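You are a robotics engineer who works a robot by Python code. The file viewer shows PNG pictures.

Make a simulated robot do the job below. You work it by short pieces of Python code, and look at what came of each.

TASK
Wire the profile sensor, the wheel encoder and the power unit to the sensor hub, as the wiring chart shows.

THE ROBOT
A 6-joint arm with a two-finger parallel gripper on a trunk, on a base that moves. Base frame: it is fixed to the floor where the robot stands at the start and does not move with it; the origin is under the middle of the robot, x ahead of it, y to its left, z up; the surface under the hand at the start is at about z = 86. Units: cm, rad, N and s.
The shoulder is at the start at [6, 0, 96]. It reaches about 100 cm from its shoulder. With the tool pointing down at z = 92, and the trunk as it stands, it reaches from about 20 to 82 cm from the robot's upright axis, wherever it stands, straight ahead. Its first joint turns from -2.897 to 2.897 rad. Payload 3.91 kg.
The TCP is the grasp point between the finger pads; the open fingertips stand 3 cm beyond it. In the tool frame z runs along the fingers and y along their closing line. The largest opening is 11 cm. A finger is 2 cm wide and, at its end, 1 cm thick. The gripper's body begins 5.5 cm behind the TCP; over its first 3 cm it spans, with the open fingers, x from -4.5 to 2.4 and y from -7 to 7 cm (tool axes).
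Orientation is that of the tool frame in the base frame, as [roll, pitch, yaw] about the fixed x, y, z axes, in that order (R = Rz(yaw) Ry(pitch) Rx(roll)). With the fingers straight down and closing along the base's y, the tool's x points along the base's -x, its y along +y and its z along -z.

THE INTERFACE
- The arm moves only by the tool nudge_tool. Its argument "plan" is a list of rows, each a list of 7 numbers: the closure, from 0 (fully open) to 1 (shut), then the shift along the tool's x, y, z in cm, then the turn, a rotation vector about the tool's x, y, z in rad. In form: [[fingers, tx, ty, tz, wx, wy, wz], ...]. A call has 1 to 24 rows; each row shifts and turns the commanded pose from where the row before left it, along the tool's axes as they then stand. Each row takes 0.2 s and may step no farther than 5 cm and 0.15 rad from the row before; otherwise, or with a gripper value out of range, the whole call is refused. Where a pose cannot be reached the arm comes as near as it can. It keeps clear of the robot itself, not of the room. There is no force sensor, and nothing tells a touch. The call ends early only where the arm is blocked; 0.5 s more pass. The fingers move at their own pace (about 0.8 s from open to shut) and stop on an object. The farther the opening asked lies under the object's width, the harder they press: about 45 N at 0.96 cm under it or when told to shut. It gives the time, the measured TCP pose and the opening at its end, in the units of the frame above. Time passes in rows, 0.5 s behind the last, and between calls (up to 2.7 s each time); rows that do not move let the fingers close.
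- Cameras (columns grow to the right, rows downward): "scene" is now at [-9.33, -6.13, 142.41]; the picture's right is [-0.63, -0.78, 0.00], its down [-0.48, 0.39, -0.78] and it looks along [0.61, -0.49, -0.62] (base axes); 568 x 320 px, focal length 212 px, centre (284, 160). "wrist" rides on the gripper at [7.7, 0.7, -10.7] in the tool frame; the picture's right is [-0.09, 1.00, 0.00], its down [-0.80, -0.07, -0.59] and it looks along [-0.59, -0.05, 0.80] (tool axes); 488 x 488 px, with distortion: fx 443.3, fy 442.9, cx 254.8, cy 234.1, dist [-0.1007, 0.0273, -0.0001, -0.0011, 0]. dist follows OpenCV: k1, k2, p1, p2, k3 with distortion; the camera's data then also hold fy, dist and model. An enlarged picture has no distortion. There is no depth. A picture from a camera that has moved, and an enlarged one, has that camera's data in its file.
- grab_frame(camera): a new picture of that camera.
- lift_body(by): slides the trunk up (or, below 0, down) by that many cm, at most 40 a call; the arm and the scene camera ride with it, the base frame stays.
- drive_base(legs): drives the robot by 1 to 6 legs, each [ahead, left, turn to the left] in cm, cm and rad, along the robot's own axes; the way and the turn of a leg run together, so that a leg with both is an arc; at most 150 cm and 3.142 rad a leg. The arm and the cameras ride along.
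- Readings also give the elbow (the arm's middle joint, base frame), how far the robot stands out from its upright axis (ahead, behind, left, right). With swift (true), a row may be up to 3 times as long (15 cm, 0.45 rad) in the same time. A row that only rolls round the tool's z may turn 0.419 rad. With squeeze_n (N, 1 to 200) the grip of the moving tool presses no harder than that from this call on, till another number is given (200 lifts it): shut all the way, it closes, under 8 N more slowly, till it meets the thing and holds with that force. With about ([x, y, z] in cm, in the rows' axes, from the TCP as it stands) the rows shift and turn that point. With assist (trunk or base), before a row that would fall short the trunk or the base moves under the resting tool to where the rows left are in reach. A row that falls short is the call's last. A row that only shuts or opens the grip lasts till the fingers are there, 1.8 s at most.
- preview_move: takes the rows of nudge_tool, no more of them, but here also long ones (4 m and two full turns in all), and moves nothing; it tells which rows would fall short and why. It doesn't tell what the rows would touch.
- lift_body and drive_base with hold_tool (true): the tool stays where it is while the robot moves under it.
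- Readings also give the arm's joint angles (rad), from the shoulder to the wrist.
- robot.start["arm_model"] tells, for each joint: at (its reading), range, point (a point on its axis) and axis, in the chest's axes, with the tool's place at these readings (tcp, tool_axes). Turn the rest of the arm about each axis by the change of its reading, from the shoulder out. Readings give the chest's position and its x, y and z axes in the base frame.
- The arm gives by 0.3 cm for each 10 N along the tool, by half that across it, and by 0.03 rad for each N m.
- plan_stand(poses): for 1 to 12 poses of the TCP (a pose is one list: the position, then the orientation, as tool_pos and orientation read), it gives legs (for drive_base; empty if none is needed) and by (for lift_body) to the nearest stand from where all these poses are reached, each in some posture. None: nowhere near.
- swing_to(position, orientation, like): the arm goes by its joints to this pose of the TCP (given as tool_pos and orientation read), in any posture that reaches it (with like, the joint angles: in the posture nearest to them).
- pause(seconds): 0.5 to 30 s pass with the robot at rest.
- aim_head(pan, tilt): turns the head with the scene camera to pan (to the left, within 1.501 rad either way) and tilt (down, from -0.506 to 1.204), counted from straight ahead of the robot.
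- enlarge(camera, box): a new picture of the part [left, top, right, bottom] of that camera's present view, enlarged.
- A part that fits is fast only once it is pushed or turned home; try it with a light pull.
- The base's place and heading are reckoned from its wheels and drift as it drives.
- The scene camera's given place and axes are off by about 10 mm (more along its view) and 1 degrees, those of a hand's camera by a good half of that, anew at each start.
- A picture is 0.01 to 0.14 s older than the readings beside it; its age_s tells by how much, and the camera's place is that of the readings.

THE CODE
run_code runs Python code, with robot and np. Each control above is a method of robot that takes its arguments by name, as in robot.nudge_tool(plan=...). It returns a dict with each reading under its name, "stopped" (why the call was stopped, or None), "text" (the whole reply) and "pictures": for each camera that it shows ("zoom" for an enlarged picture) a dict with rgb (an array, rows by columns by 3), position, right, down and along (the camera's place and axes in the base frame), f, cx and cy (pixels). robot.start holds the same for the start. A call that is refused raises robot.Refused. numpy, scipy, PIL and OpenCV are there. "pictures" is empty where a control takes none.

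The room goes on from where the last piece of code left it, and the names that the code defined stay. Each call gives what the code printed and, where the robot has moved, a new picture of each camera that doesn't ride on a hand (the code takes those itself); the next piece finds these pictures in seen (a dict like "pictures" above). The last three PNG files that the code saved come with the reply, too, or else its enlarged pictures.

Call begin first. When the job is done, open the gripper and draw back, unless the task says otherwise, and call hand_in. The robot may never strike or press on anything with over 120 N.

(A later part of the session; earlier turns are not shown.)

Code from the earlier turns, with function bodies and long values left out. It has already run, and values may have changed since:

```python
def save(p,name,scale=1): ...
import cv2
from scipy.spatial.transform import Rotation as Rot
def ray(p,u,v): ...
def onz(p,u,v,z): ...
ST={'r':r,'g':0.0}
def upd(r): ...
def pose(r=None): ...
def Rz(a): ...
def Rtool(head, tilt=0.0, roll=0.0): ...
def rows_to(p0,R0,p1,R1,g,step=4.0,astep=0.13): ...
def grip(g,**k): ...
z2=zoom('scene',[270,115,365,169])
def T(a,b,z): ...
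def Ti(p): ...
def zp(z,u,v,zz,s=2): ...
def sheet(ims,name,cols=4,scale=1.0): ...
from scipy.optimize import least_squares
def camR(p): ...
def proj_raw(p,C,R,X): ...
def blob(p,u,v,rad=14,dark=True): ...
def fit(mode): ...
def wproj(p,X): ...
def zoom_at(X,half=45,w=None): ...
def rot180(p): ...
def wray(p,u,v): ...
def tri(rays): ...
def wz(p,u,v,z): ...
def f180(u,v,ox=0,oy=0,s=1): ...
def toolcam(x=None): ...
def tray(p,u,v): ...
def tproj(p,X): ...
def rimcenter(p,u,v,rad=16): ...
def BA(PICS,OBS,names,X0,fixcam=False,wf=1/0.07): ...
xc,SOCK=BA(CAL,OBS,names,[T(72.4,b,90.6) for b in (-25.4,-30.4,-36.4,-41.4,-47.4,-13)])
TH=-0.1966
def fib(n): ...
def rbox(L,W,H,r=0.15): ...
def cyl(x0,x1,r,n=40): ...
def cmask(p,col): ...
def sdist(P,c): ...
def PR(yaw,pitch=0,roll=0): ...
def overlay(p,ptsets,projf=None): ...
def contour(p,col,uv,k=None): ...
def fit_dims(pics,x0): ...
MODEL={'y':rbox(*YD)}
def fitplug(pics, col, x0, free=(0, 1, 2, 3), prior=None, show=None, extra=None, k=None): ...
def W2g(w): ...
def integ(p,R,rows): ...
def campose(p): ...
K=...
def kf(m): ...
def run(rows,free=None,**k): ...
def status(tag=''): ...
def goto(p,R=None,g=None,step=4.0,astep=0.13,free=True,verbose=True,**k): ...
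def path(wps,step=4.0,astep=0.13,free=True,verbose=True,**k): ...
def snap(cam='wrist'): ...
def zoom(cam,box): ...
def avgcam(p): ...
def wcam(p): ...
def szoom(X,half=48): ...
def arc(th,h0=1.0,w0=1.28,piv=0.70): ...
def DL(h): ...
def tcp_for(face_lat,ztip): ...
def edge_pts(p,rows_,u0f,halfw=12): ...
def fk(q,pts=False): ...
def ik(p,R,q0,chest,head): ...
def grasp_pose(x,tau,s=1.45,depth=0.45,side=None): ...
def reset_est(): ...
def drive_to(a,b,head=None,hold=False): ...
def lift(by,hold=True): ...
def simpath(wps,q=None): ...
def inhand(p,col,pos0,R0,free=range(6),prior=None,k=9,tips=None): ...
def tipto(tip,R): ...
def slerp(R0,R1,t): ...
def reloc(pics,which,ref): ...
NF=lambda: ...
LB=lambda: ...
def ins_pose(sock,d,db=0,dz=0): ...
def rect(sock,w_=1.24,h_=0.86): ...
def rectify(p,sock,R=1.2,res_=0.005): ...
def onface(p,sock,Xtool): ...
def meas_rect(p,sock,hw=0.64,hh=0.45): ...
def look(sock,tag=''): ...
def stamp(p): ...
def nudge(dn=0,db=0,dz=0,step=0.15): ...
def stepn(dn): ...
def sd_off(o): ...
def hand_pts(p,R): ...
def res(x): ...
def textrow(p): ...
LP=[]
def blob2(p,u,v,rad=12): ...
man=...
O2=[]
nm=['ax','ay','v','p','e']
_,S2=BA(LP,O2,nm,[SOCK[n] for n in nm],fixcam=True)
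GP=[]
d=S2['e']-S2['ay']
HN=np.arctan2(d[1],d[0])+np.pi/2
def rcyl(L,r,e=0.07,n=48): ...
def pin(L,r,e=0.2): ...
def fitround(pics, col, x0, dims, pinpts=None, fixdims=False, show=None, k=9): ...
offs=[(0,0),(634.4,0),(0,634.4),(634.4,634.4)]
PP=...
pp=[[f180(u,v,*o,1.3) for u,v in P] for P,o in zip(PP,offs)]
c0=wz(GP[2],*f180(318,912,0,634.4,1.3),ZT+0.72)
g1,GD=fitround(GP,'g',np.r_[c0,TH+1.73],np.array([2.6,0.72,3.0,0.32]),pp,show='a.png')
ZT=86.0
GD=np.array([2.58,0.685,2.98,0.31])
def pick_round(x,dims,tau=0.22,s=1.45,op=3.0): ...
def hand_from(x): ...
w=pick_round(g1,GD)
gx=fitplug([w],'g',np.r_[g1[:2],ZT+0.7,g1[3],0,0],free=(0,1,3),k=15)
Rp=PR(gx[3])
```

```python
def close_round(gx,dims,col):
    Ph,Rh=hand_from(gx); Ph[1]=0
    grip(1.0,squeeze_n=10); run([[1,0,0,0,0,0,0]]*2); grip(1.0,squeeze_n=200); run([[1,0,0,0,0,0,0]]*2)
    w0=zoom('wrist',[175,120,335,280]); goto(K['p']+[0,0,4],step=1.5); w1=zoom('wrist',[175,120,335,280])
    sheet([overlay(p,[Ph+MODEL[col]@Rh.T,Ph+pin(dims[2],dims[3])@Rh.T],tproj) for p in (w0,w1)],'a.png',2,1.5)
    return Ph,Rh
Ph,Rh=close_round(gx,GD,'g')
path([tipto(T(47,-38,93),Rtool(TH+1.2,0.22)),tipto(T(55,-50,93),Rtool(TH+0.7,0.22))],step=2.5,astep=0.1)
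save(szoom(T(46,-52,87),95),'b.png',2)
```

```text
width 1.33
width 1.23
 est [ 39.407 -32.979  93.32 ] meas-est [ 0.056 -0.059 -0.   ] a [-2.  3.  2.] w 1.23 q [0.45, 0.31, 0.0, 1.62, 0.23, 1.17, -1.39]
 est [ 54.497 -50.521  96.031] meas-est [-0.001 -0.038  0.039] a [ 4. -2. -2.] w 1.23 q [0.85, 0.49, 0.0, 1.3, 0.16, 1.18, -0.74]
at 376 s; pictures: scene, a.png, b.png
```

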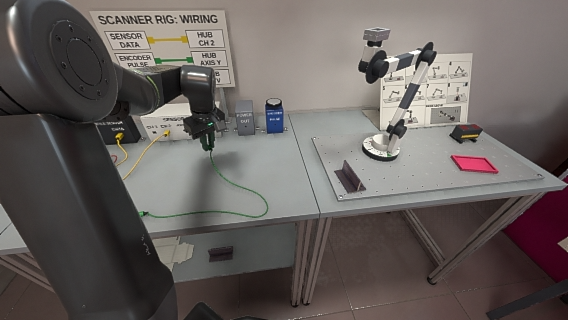

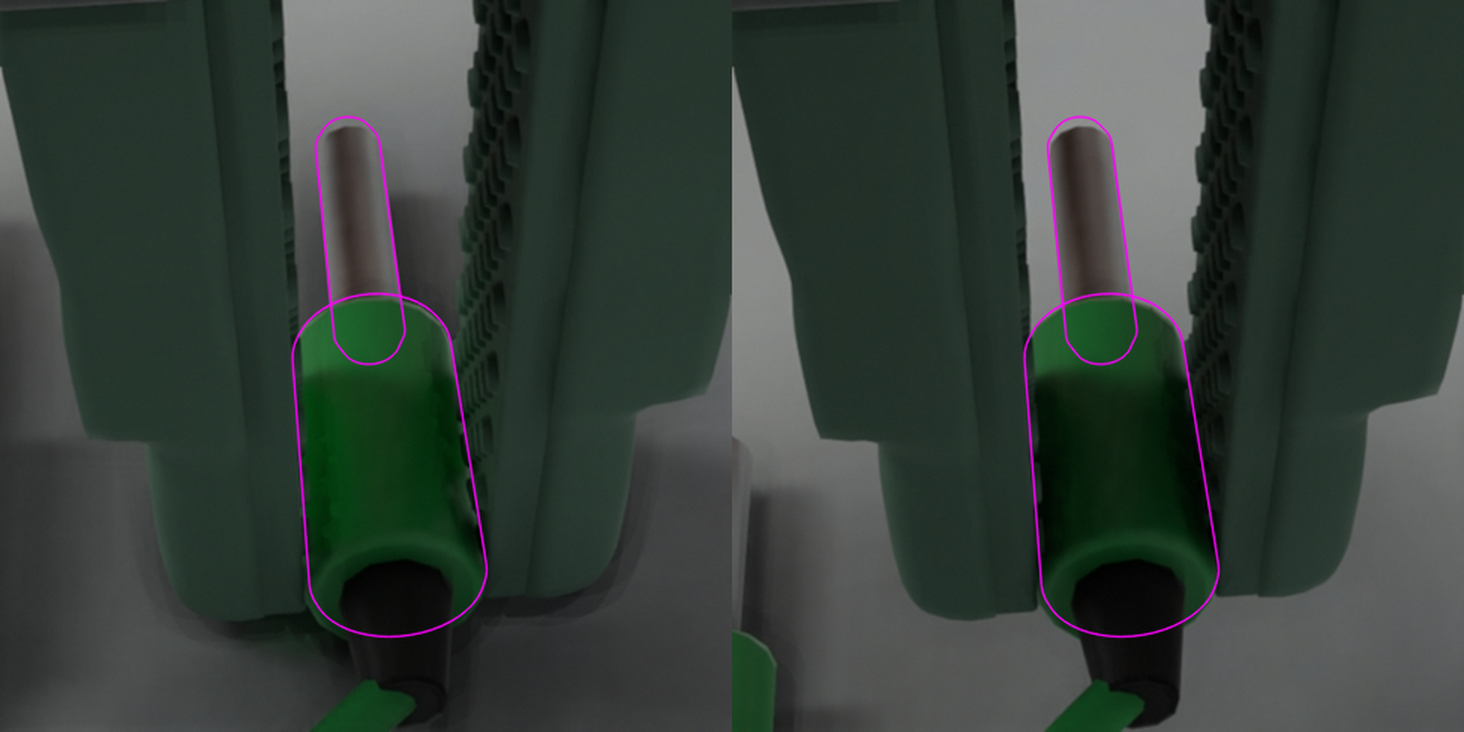

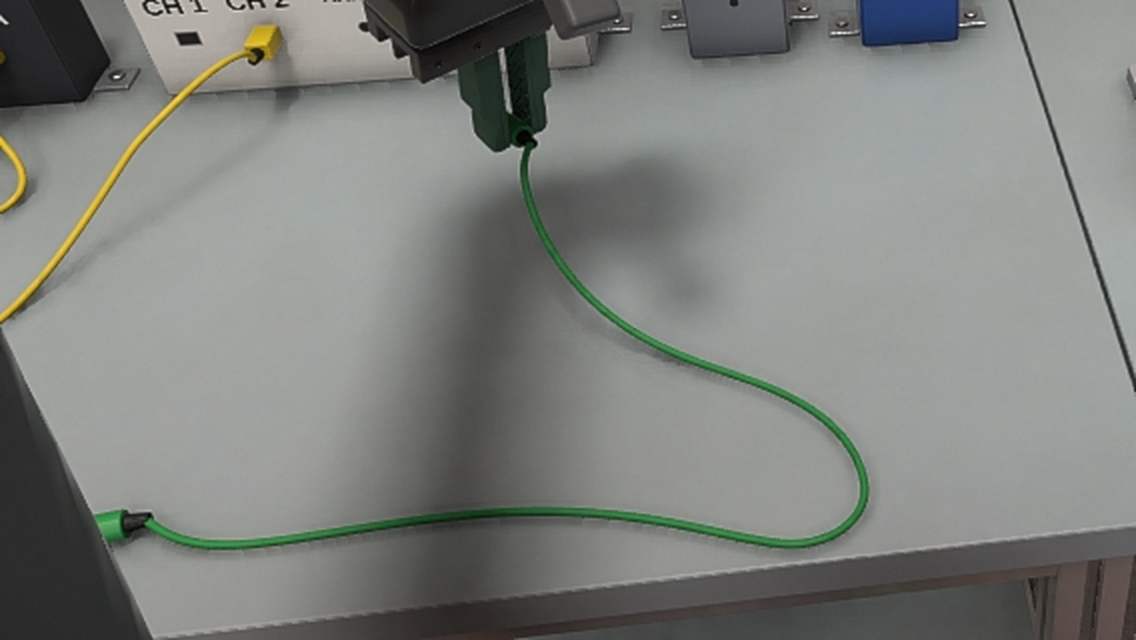

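```python
Et=Ph+Rh@[GD[2],0,-0.04]; TAU=0.225; EZ=0.0; print(Et)
path([tipto(T(62,-56,92.5),Rtool(TH+0.4,0.22)),tipto(T(63,-68,92),Rtool(TH+0.1,0.22))],step=2.5,astep=0.1)
goto(*ins_pose('e',-3.0),step=2)
BOXR=[205,195,305,295]
def meas_round(p,sock):
    I,g=rectify(p,sock,R=1.0); G=cv2.GaussianBlur(I.astype(float).max(2),(0,0),1.5); best=None
    gy,gx=np.gradient(G); t=np.linspace(-0.25,np.pi+0.25,40); n=len(g); c0=(n-1)/2
    from scipy.ndimage import map_coordinates as mc
    def score(x):
        u=c0+(x[0]+x[2]*np.cos(t))/0.005; v=c0-(x[1]+x[2]*np.sin(t))/0.005
        return -np.mean(np.tanh((mc(gx,[v,u],order=1)*np.cos(t)-mc(gy,[v,u],order=1)*np.sin(t))/2))
    grid=[(a,b,r_) for a in np.arange(-0.24,0.25,0.02) for b in np.arange(-0.3,0.31,0.02) for r_ in RR]
    x=min(grid,key=score)
    from scipy.optimize import minimize
    x=minimize(score,x,method='Nelder-Mead',options=dict(xatol=1e-3,initial_simplex=np.array(x)+np.vstack([np.zeros(3),0.01*np.eye(3)]))).x
    im=np.clip(I*2.0,0,255).astype(np.uint8); cv2.circle(im,(int(c0+x[0]/0.005),int(c0-x[1]/0.005)),int(x[2]/0.005),(255,0,255),1)
    return -x[0],x[1],x[2],im
RR=(0.33,0.35,0.37)
def lookr(sock):
    w=zoom('wrist',BOXR); b,z,r_,im=meas_round(w,sock); X=w['tp']+w['tR']@Et-SOCK[sock]
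    print('tip est (d,b,z)',np.round([X@NF(),X@LB(),X[2]],3),'| socket seen b %.3f z %.3f r %.3f'%(b,z,r_),'| defl',Ti(w['defl'])); w['rect']=im; return w
ims=[]
for d in (-1.2,-0.7):
    goto(*ins_pose('e',d),step=0.7); w=lookr('e'); ims+=[np.clip(rot180(w)*1.6,0,255).astype(np.uint8),w['rect']]
sheet(ims,'a.png',2,1.2)
```

```text
[-4.361  0.005  3.686]
 est [ 62.393 -68.023  94.801] meas-est [ 0.014  0.014 -0.041] a [ 2. -4. -1.] w 1.23 q [1.11, 0.73, 0.0, 0.97, 0.08, 1.23, -0.36]
 est [ 63.431 -74.055  93.029] meas-est [ 0.003  0.02  -0.039] a [-4.  0. -1.] w 1.23 q [1.19, 0.81, 0.0, 0.88, 0.07, 1.23, -0.34]
 est [ 65.227 -74.114  93.066] meas-est [ 0.001 -0.023 -0.036] a [ 5. -2.  0.] w 1.23 q [1.18, 0.85, 0.0, 0.8, 0.08, 1.28, -0.33]
tip est (d,b,z) [-1.212  0.011  0.003] | socket seen b 0.015 z 0.048 r 0.376 | defl [-0.01  -0.003 -0.002]
 est [ 65.705 -74.08   93.137] meas-est [-0.061  0.057  0.123] a [ 5. -2.  0.] w 1.23 q [1.18, 0.87, 0.0, 0.77, 0.08, 1.29, -0.32]
tip est (d,b,z) [-0.708  0.066  0.053] | socket seen b 0.076 z 0.044 r 0.377 | defl [-0.018  0.076  0.063]
at 381 s; pictures: scene, a.png
```

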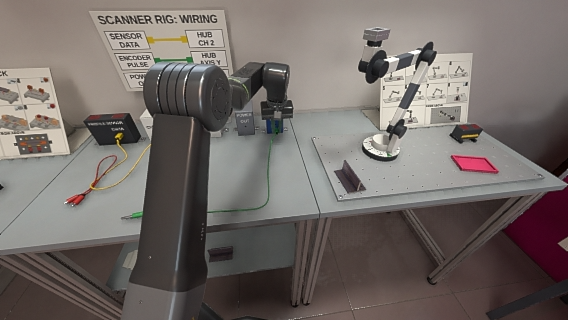

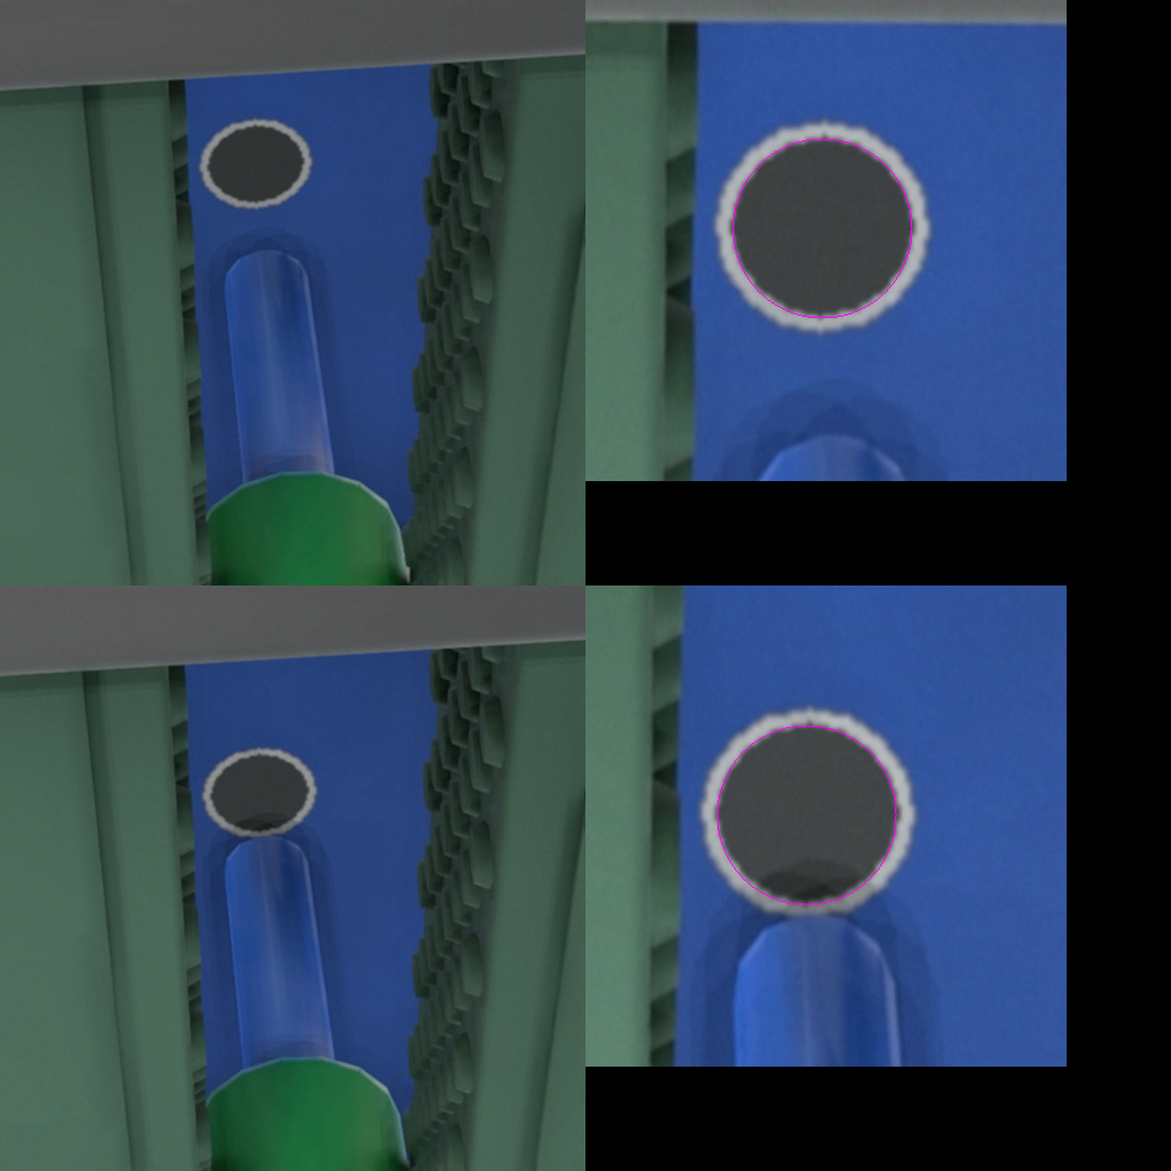

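```python
BOX=BOXR
def stepr(dn,db=0,dz=0):
    nudge(dn,db,dz); w=zoom('wrist',BOXR); X=K['p']+K['R']@Et-SOCK[CUR]
    print('cmd depth %.2f'%(X@NF()),'defl',Ti(w['defl']),'rot',np.round(Rz(-TH)@Rot.from_matrix(w['tR']@K['R'].T).as_rotvec()*1000)); return w
def show(ims,name='a.png',cols=3,gain=1.6): sheet([np.clip(rot180(p)*gain,0,255).astype(np.uint8) for p in ims],name,cols,1.0)
CUR='e'; ims=[]
for dn in (0.45,0.25,0.25,0.3,0.3,0.4):
    w=stepr(dn); ims.append(w)
    if Ti(w['defl'])[0]<-0.35: break
show(ims)
```

```text
cmd depth -0.26 defl [ 0.001 -0.066  0.035] rot [ 5. -1. -1.]
cmd depth -0.01 defl [-0.241 -0.037  0.078] rot [ 4. -0.  0.]
cmd depth 0.24 defl [-0.128  0.019  0.054] rot [ 5. -1. -0.]
cmd depth 0.54 defl [-0.057 -0.082  0.059] rot [ 5. -0. -2.]
cmd depth 0.84 defl [-0.166 -0.003 -0.019] rot [ 4. -0. -2.]
cmd depth 1.24 defl [-0.119 -0.031 -0.026] rot [ 5.  2. -3.]
at 386 s; pictures: scene, a.png
```

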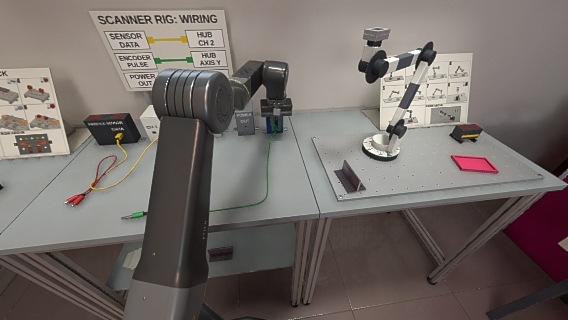

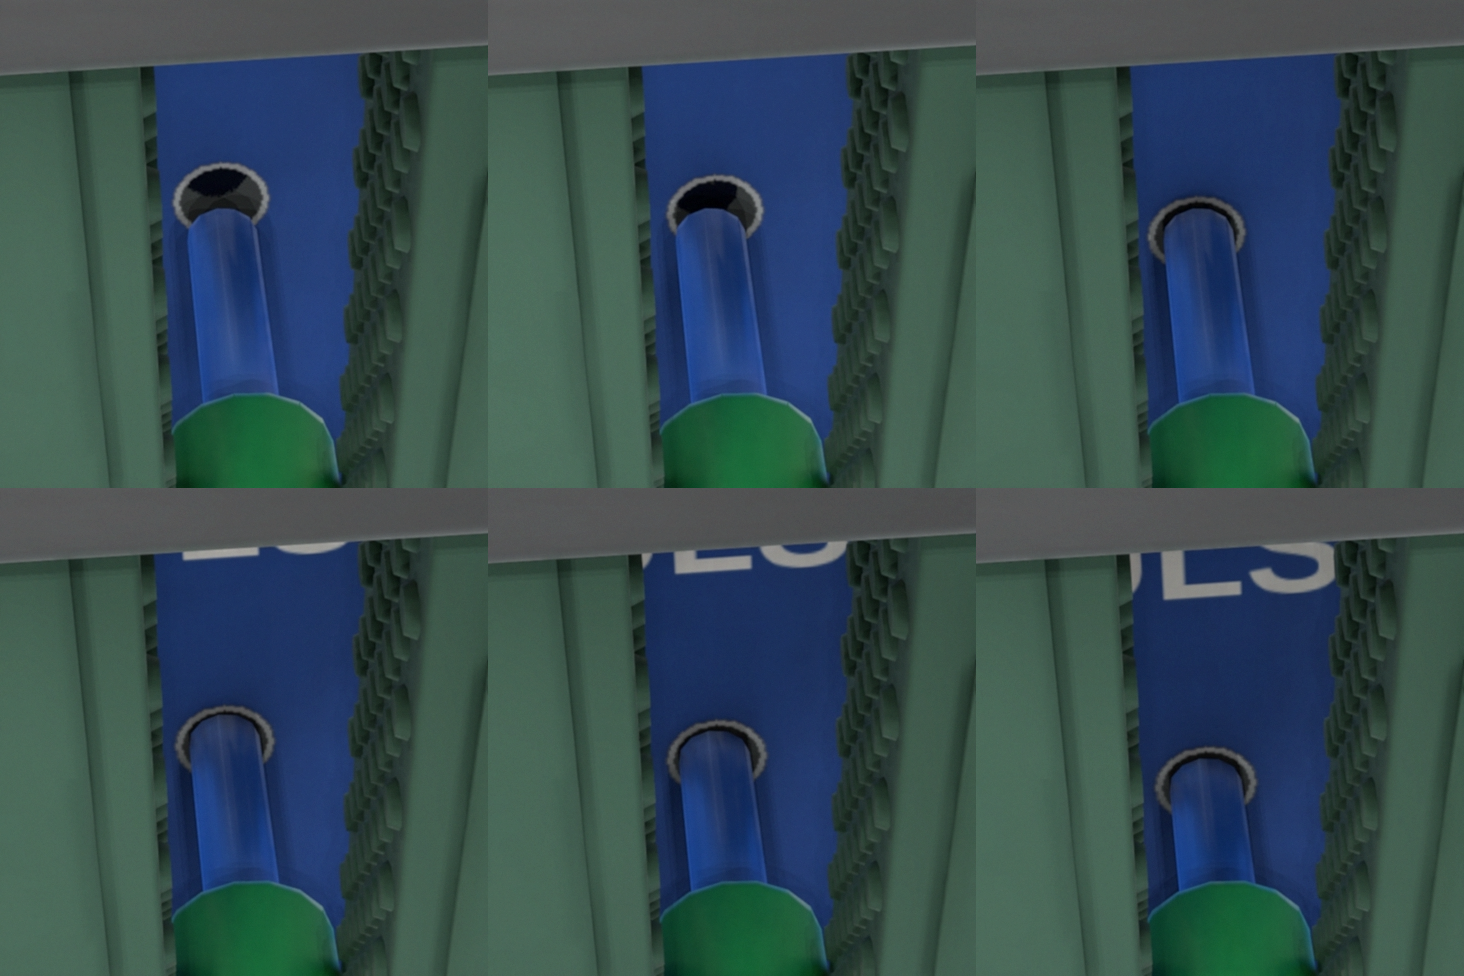

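```python
o,d=ray(z2,985/2,196/2); Xb=onz(z2,945/2,489/2,86); t=((Xb-o)@NF())/(d@NF()); print('wheel top front z',(o+t*d)[2])
P=hand_pts(K['p']+1.9*NF(),K['R'])[:12]; print(P[P[:,0]>69.5])
ims=[]
if (o+t*d)[2]<98.9:
  for dn in (0.4,0.4,0.3,0.25,0.2,0.2,0.2,0.2,0.2):
    w=stepr(dn); ims.append(w)
    if Ti(w['defl'])[0]<-0.6: break
  show(ims)
```

```text
wheel top front z 98.78418467392373
[[ 72.681 -81.093  99.498]
 [ 72.011 -81.091 102.422]
 [ 71.452 -81.09  104.859]
 [ 72.762 -67.093  99.51 ]
 [ 72.092 -67.091 102.434]
 [ 71.533 -67.09  104.871]]
cmd depth 1.64 defl [-0.157 -0.01   0.053] rot [ 4.  4. -1.]
cmd depth 2.04 defl [-0.276 -0.011 -0.   ] rot [7. 3. 1.]
cmd depth 2.34 defl [-0.34  -0.026  0.092] rot [ 6. 10.  2.]
cmd depth 2.59 defl [-0.351  0.011  0.009] rot [ 6. 10.  2.]
cmd depth 2.79 defl [-0.396  0.032  0.051] rot [6. 9. 1.]
cmd depth 2.99 defl [-0.407  0.01  -0.032] rot [5. 9. 2.]
cmd depth 3.19 defl [-0.419 -0.067  0.049] rot [ 6. 10.  1.]
cmd depth 3.39 defl [-0.26   0.017  0.077] rot [6. 9. 2.]
cmd depth 3.59 defl [-0.43   0.016  0.085] rot [ 6. 11.  2.]
at 393 s; pictures: scene, a.png
```

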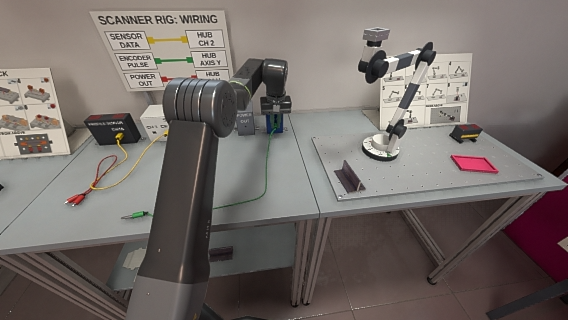

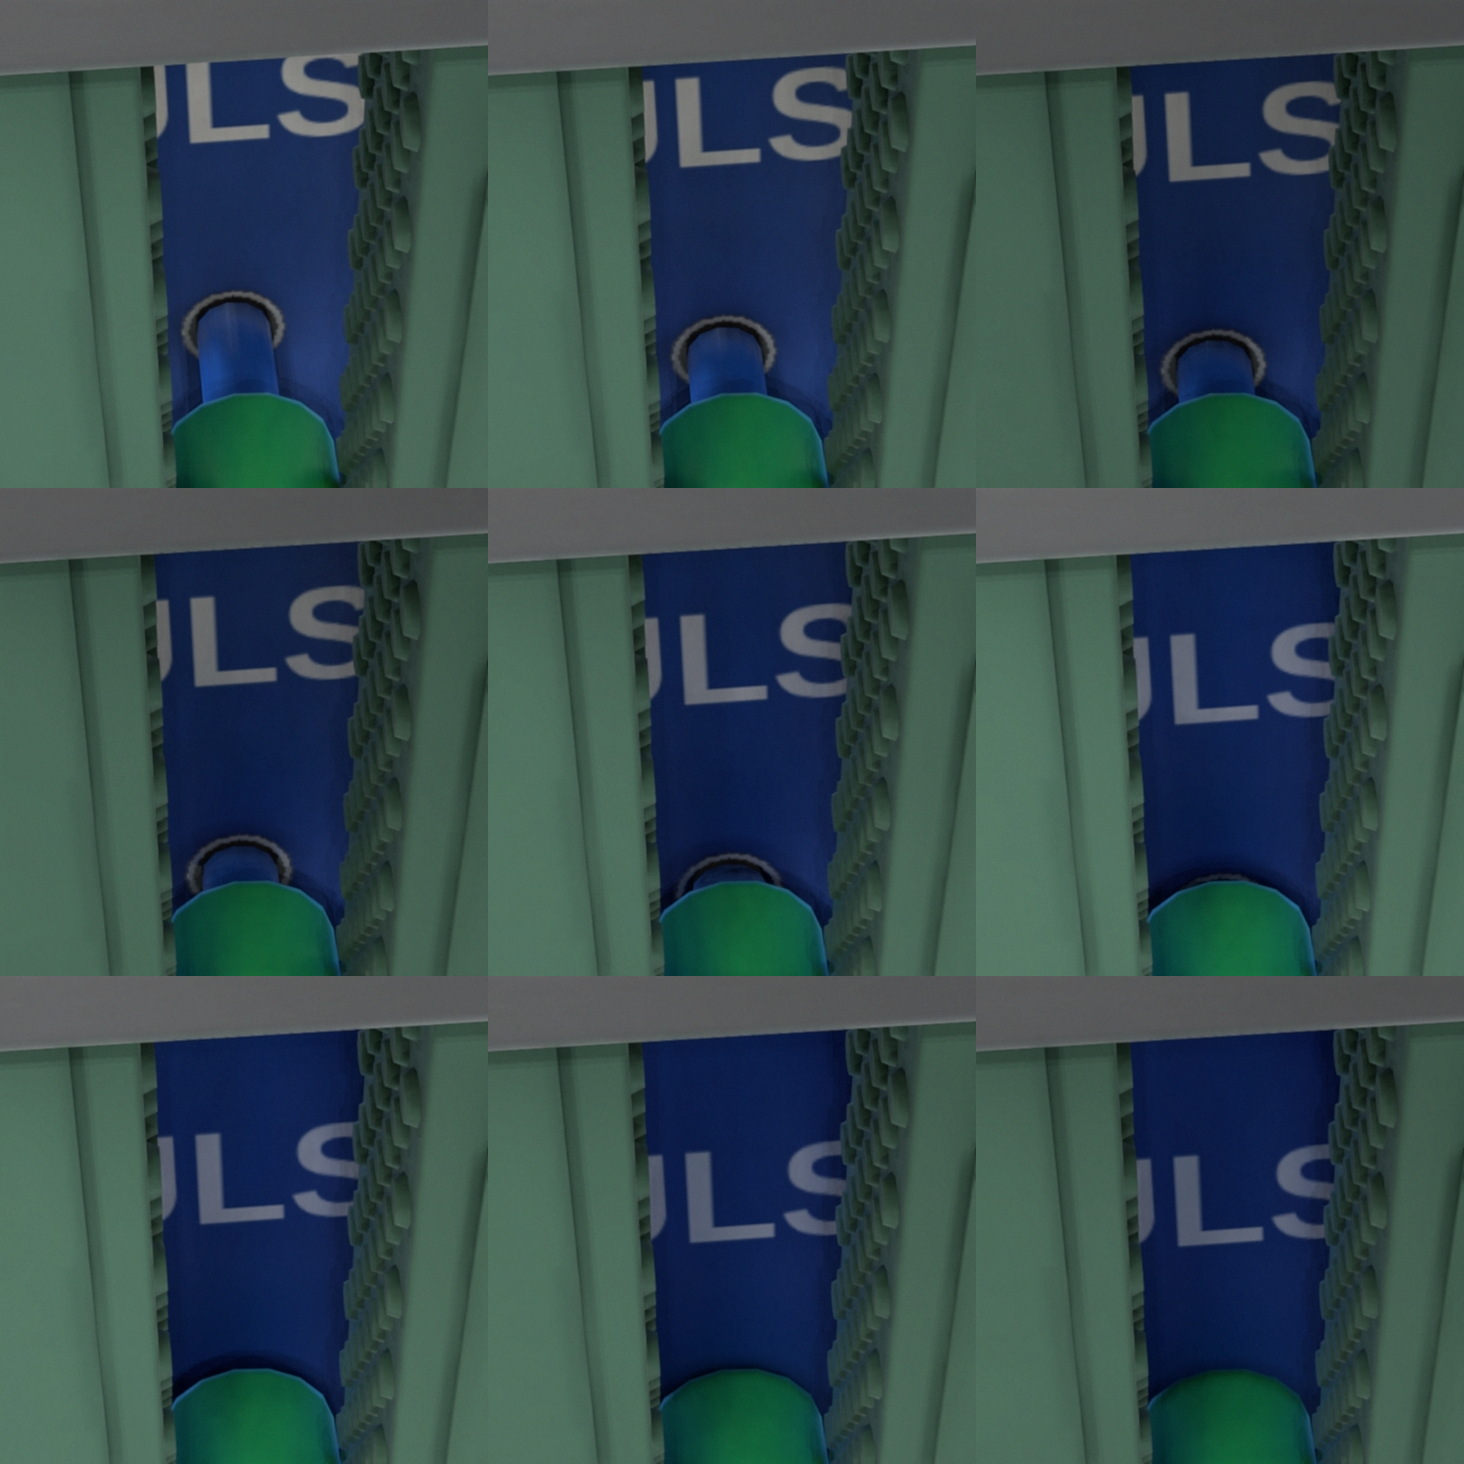

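```python
def shift_px(p0,p1):
    A=rot180(p0).astype(np.float32).mean(2)[120:330,190:320]; B=rot180(p1).astype(np.float32).mean(2)[80:370,175:335]
    M=cv2.matchTemplate(B,A,cv2.TM_CCOEFF_NORMED); _,_,_,(x,y)=cv2.minMaxLoc(M)
    if 0<y<M.shape[0]-1: y=y+0.5*(M[y-1,x]-M[y+1,x])/(M[y-1,x]-2*M[y,x]+M[y+1,x])
    return round(float(y)-40,1)
ref=ims[-1]; print([shift_px(ref,p) for p in ims[-4:]])
for dn in (0.2,-0.4,-0.3,-0.12): w=stepr(dn); print('   shift px',shift_px(ref,w))
```

```text
[-33.8, -22.2, -3.6, 0.0]
cmd depth 3.79 defl [-0.672 -0.015  0.047] rot [ 8. 15.  2.]
   shift px 1.7
cmd depth 3.39 defl [-0.272 -0.037 -0.001] rot [ 6. 11.  3.]
   shift px 0.4
cmd depth 3.09 defl [ 0.02  -0.092 -0.023] rot [3. 4. 1.]
   shift px -2.3
cmd depth 2.97 defl [ 0.135 -0.062  0.041] rot [ 4. -0. -1.]
   shift px -3.7
at 396 s; pictures: scene, 713_zoom.png, 715_zoom.png, 717_zoom.png
```

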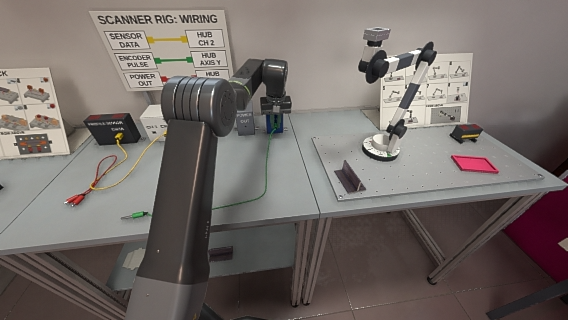

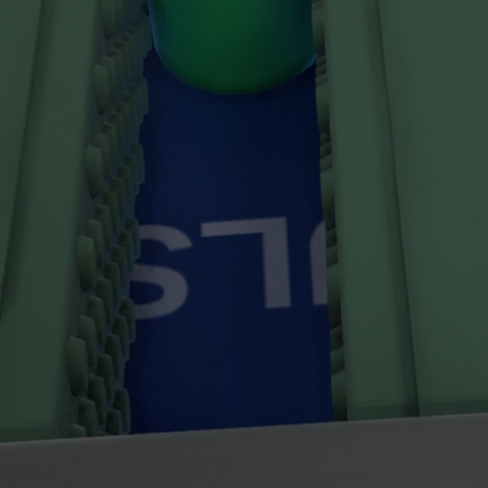

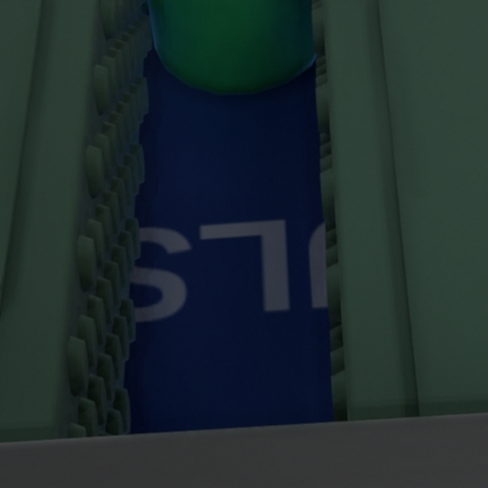

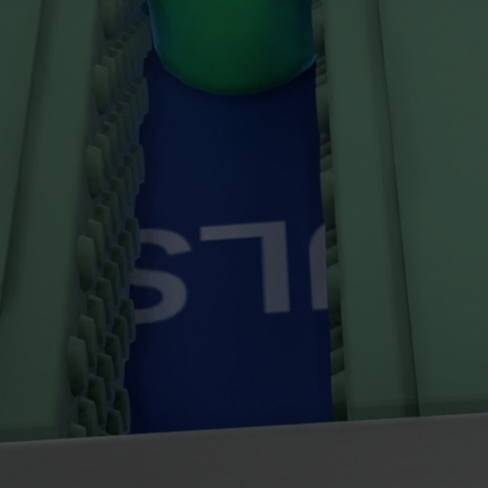

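```python
def finish(sock,push,back,side=-4.5):
    stepr(push); stepr(-back)
    grip(W2g(3.0)); run([[ST['g'],0,0,0,0,0,0]]*2)
    wa=zoom('wrist',[175,120,325,270])
    goto(K['p']-4*K['R'][:,2]-0.5*NF(),step=1.0,free=True)
    q=Ti(SOCK[sock]); goto(T(63.5,q[1]+side,97.5),Rtool(TH-0.6*np.sign(side),0.2)); 
    grip(0.0); wb=zoom_at(SOCK[sock]-1.3*NF(),60)
    show([wa,wb],'a.png',2,1.4)
finish('e',0.65,0.45,4.5)
path([(T(52,-55,101),Rtool(TH+0.5,0.1)),(T(38,-38,98),Rtool(TH+1.5,0.1))])
goto(T(34,-34,94),Rtool(TH+1.8,0.1)); w=snap(); show([w],'b.png',1,1.2)
```

```text
cmd depth 3.62 defl [-0.47  -0.044  0.02 ] rot [ 7. 12. -0.]
cmd depth 3.17 defl [-0.07   0.035 -0.036] rot [ 5.  7. -1.]
width 3.04
 est [ 68.286 -74.127  96.997] meas-est [ 0.058 -0.042 -0.027] a [ 1. -3. -1.] w 3.04 q [1.17, 0.91, 0.0, 0.58, 0.07, 1.43, -0.3]
 est [ 63.355 -69.459  97.679] meas-est [-0.049  0.058  0.061] a [ 1.  0. -2.] w 3.04 q [1.08, 0.75, 0.0, 0.87, -0.08, 1.33, 0.39]
width 11.0
 est [ 37.947 -38.018  97.978] meas-est [-0.019 -0.006 -0.008] a [ 2.  2. -0.] w 11.0 q [0.49, 0.19, 0.0, 1.63, 0.1, 1.28, -1.15]
 est [ 33.999 -34.082  94.014] meas-est [-0.    -0.034  0.006] a [-4.  4.  7.] w 11.0 q [0.35, 0.19, 0.0, 1.75, 0.1, 1.18, -1.33]
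at 409 s; pictures: scene, a.png, b.png
```

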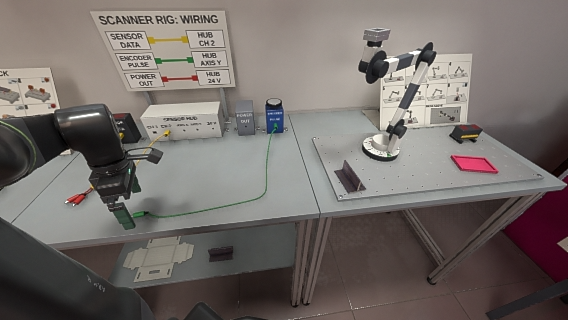

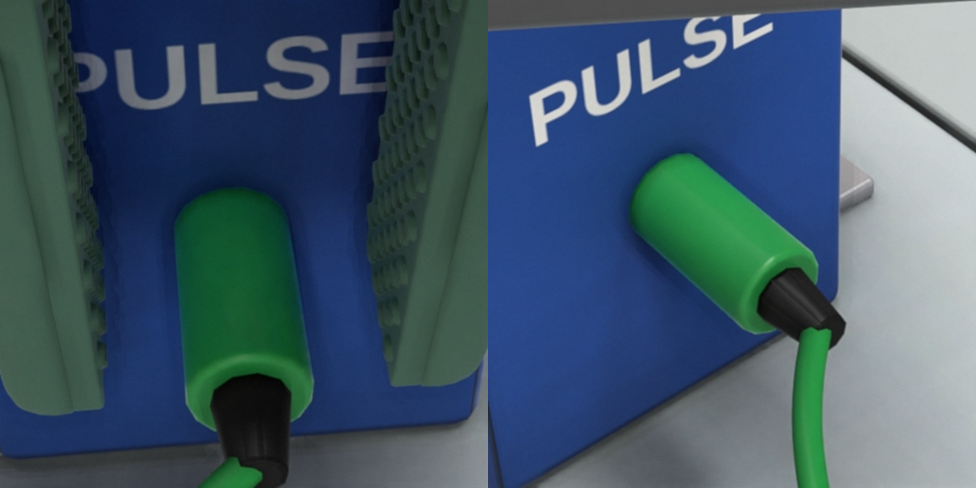

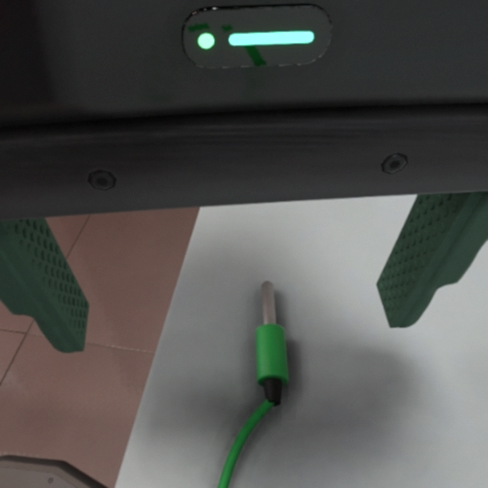

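```python
c0=wz(w,*f180(270,329),ZT+0.7); print(Ti(c0))
wz1=zoom_at(c0,80); goto(T(35.5,-33,93),Rtool(TH+1.0,0.0)); wz2=zoom_at(c0,90)
g2=fitplug([wz1,wz2],'g',np.r_[c0,TH+1.8,0,0],free=(0,1,3),k=15)
Rp=PR(g2[3]); ims=[overlay(p,[g2[:3]+MODEL['g']@Rp.T,g2[:3]+pin(GD[2],GD[3])@Rp.T]) for p in (wz1,wz2)]
w=pick_round(g2,GD)
gx=fitplug([w],'g',g2,free=(0,1,3),k=15)
Rp=PR(gx[3]); sheet(ims+[overlay(w,[gx[:3]+MODEL['g']@Rp.T,gx[:3]+pin(GD[2],GD[3])@Rp.T])],'a.png',3,1.0)
print(hand_from(gx))
```

```text
[ 35.137 -31.398  86.7  ]
 est [ 35.512 -33.021  92.912] meas-est [ 0.004 -0.008 -0.032] a [3. 2. 1.] w 11.0 q [0.29, 0.25, 0.0, 1.73, 0.0, 1.16, -0.43]
plug front [ 35.065 -31.471  86.7  ] yaw 1.725 pitch 0.0 roll 0.0 med 1.58
 est [ 35.576 -34.246  92.159] meas-est [ 0.033 -0.019 -0.029] a [ 2. -2.  3.] w 3.02 q [0.44, 0.23, 0.0, 1.75, 0.24, 1.11, -1.41]
 est [ 35.399 -33.535  89.322] meas-est [0.011 0.016 0.018] a [ 0. -1.  2.] w 3.02 q [0.42, 0.28, 0.0, 1.79, 0.25, 1.02, -1.41]
plug front [ 35.147 -31.567  86.7  ] yaw 1.73 pitch 0.0 roll 0.0 med 2.42
(array([-1.354, -0.081,  2.946]), array([[-0.976,  0.002, -0.218],
       [ 0.002,  1.   , -0.002],
       [ 0.218, -0.002, -0.976]]))
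at 414 s; pictures: scene, a.png
```

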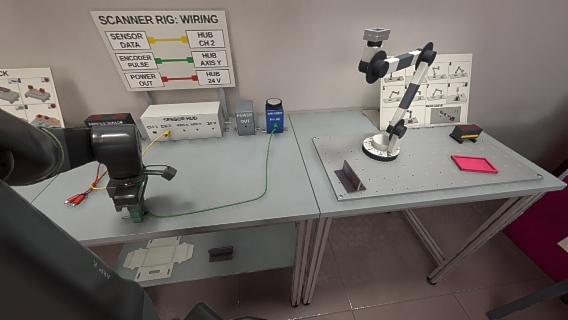

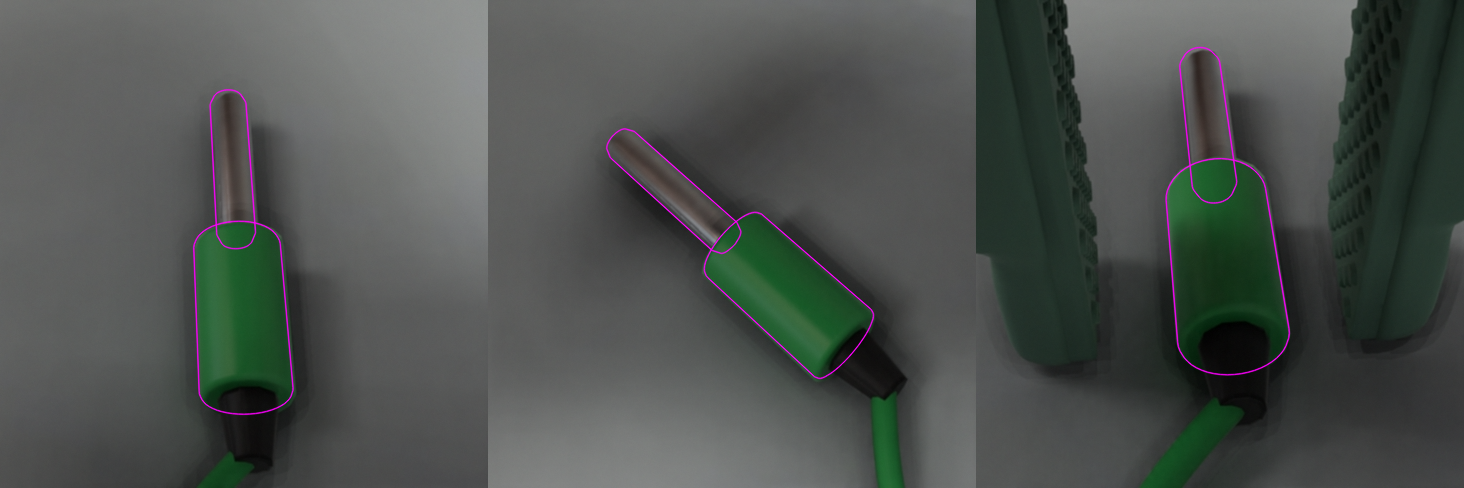

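```python
Ph,Rh=close_round(gx,GD,'g')
Et=Ph+Rh@[GD[2],0,-0.04]; TAU=0.225; EZ=0.0; print(Et)
path([tipto(T(46,-35,92.5),Rtool(TH+1.1,0.22)),tipto(T(56,-40,92),Rtool(TH+0.4,0.22))],step=2.5,astep=0.1)
goto(*ins_pose('ay',-3.0),step=2)
ims=[]
for d in (-1.2,-0.7):
    goto(*ins_pose('ay',d),step=0.7); w=lookr('ay'); ims+=[np.clip(rot180(w)*1.6,0,255).astype(np.uint8),w['rect']]
sheet(ims,'b.png',2,1.0)
w=snap(); show([w],'c.png',1,1.2)
```

```text
width 1.32
width 1.26
 est [ 35.335 -33.487  93.288] meas-est [-0.055  0.054  0.012] a [-0.  2.  2.] w 1.26 q [0.42, 0.22, 0.0, 1.73, 0.23, 1.14, -1.38]
[-4.254  0.007  3.636]
 est [ 55.399 -40.18   94.922] meas-est [ 0.001  0.028 -0.002] a [3. 2. 2.] w 1.26 q [0.62, 0.51, 0.0, 1.33, 0.04, 1.09, -0.18]
 est [ 63.73  -43.037  93.046] meas-est [ 0.003  0.007 -0.006] a [ 0. -0. -0.] w 1.26 q [0.67, 0.69, 0.0, 1.11, -0.05, 1.12, 0.21]
 est [ 65.553 -43.026  93.049] meas-est [ 0.035  0.05  -0.019] a [ 0. -0. -0.] w 1.26 q [0.68, 0.73, 0.0, 1.04, -0.05, 1.15, 0.2]
tip est (d,b,z) [-1.209  0.028 -0.058] | socket seen b 0.068 z -0.022 r 0.377 | defl [-0.005  0.014 -0.034]
 est [ 66.031 -43.124  93.078] meas-est [ 0.022 -0.137  0.032] a [ 0. -0. -0.] w 1.26 q [0.68, 0.74, 0.0, 1.02, -0.05, 1.16, 0.2]
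tip est (d,b,z) [-0.718 -0.052  0.032] | socket seen b 0.046 z 0.046 r 0.376 | defl [-0.023 -0.07   0.045]
at 426 s; pictures: scene, a.png, b.png, c.png
```

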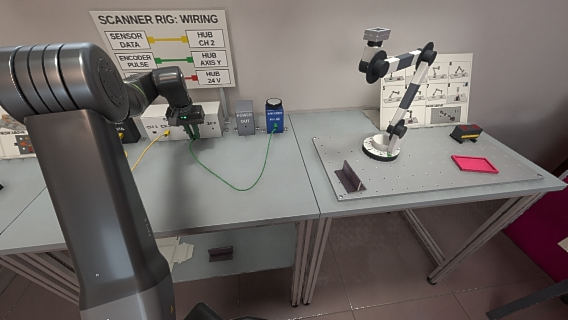

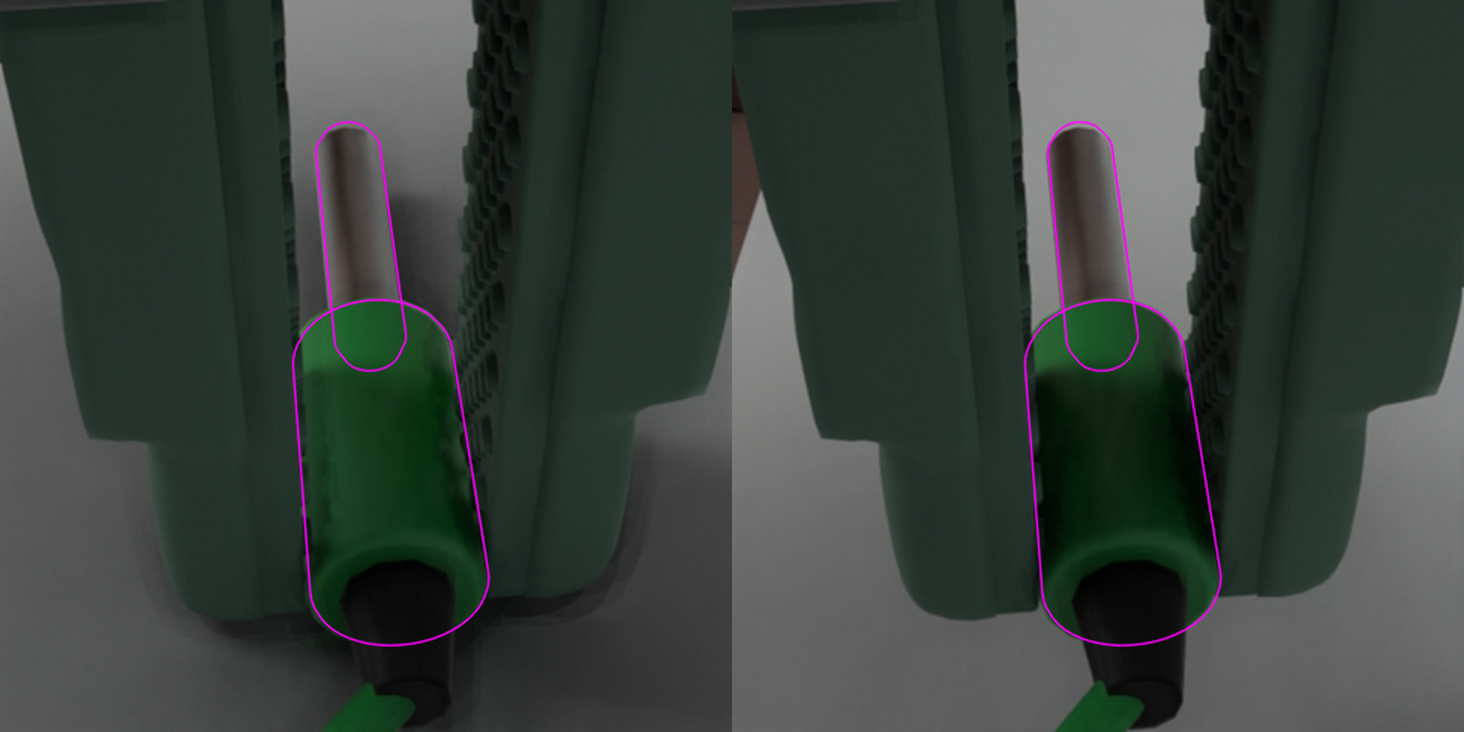

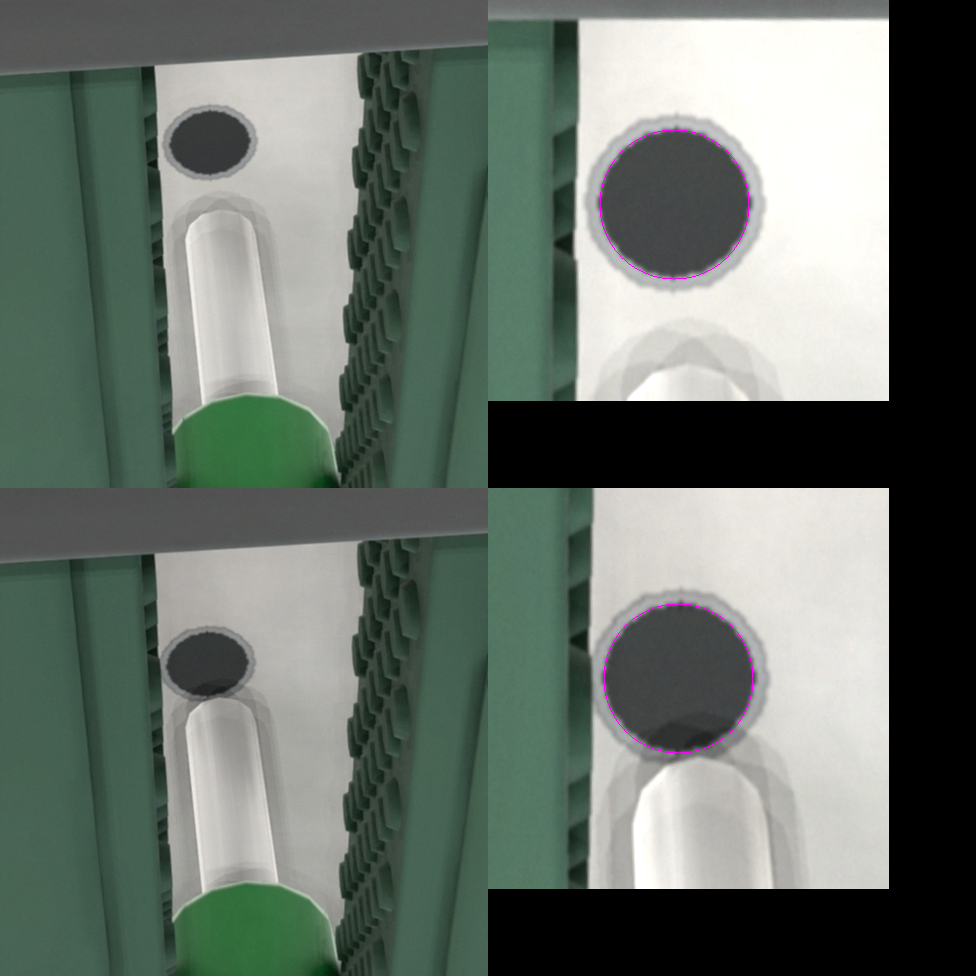

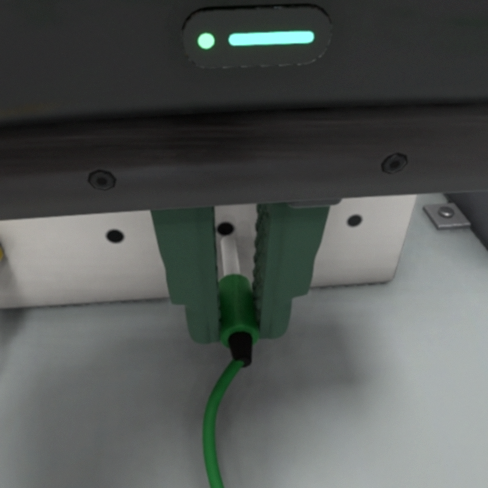

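```python
CUR='ay'
nudge(0.2,0.085,0.01); w=lookr('ay'); ims=[w]
for dn in (0.3,0.3,0.3,0.4,0.5,0.5,0.4,0.3):
    w=stepr(dn); ims.append(w)
    if Ti(w['defl'])[0]<-0.45: break
show(ims,gain=1.3)
```

```text
tip est (d,b,z) [-0.518  0.034  0.041] | socket seen b 0.066 z 0.047 r 0.377 | defl [-0.056  0.002 -0.027]
cmd depth -0.22 defl [-0.069 -0.062 -0.054] rot [0. 2. 0.]
cmd depth 0.08 defl [-0.077 -0.027  0.006] rot [-1.  0.  0.]
cmd depth 0.38 defl [-0.079  0.023 -0.04 ] rot [-1.  1.  0.]
cmd depth 0.78 defl [-0.118 -0.013  0.074] rot [-1. -0. -0.]
cmd depth 1.28 defl [-0.196 -0.041 -0.004] rot [-1.  4.  0.]
cmd depth 1.78 defl [-0.16  -0.077 -0.005] rot [-2.  4. -2.]
cmd depth 2.18 defl [-0.32  -0.125  0.012] rot [-0.  9.  2.]
cmd depth 2.48 defl [-0.268 -0.007  0.032] rot [-2. 11.  0.]
at 434 s; pictures: scene, a.png
```

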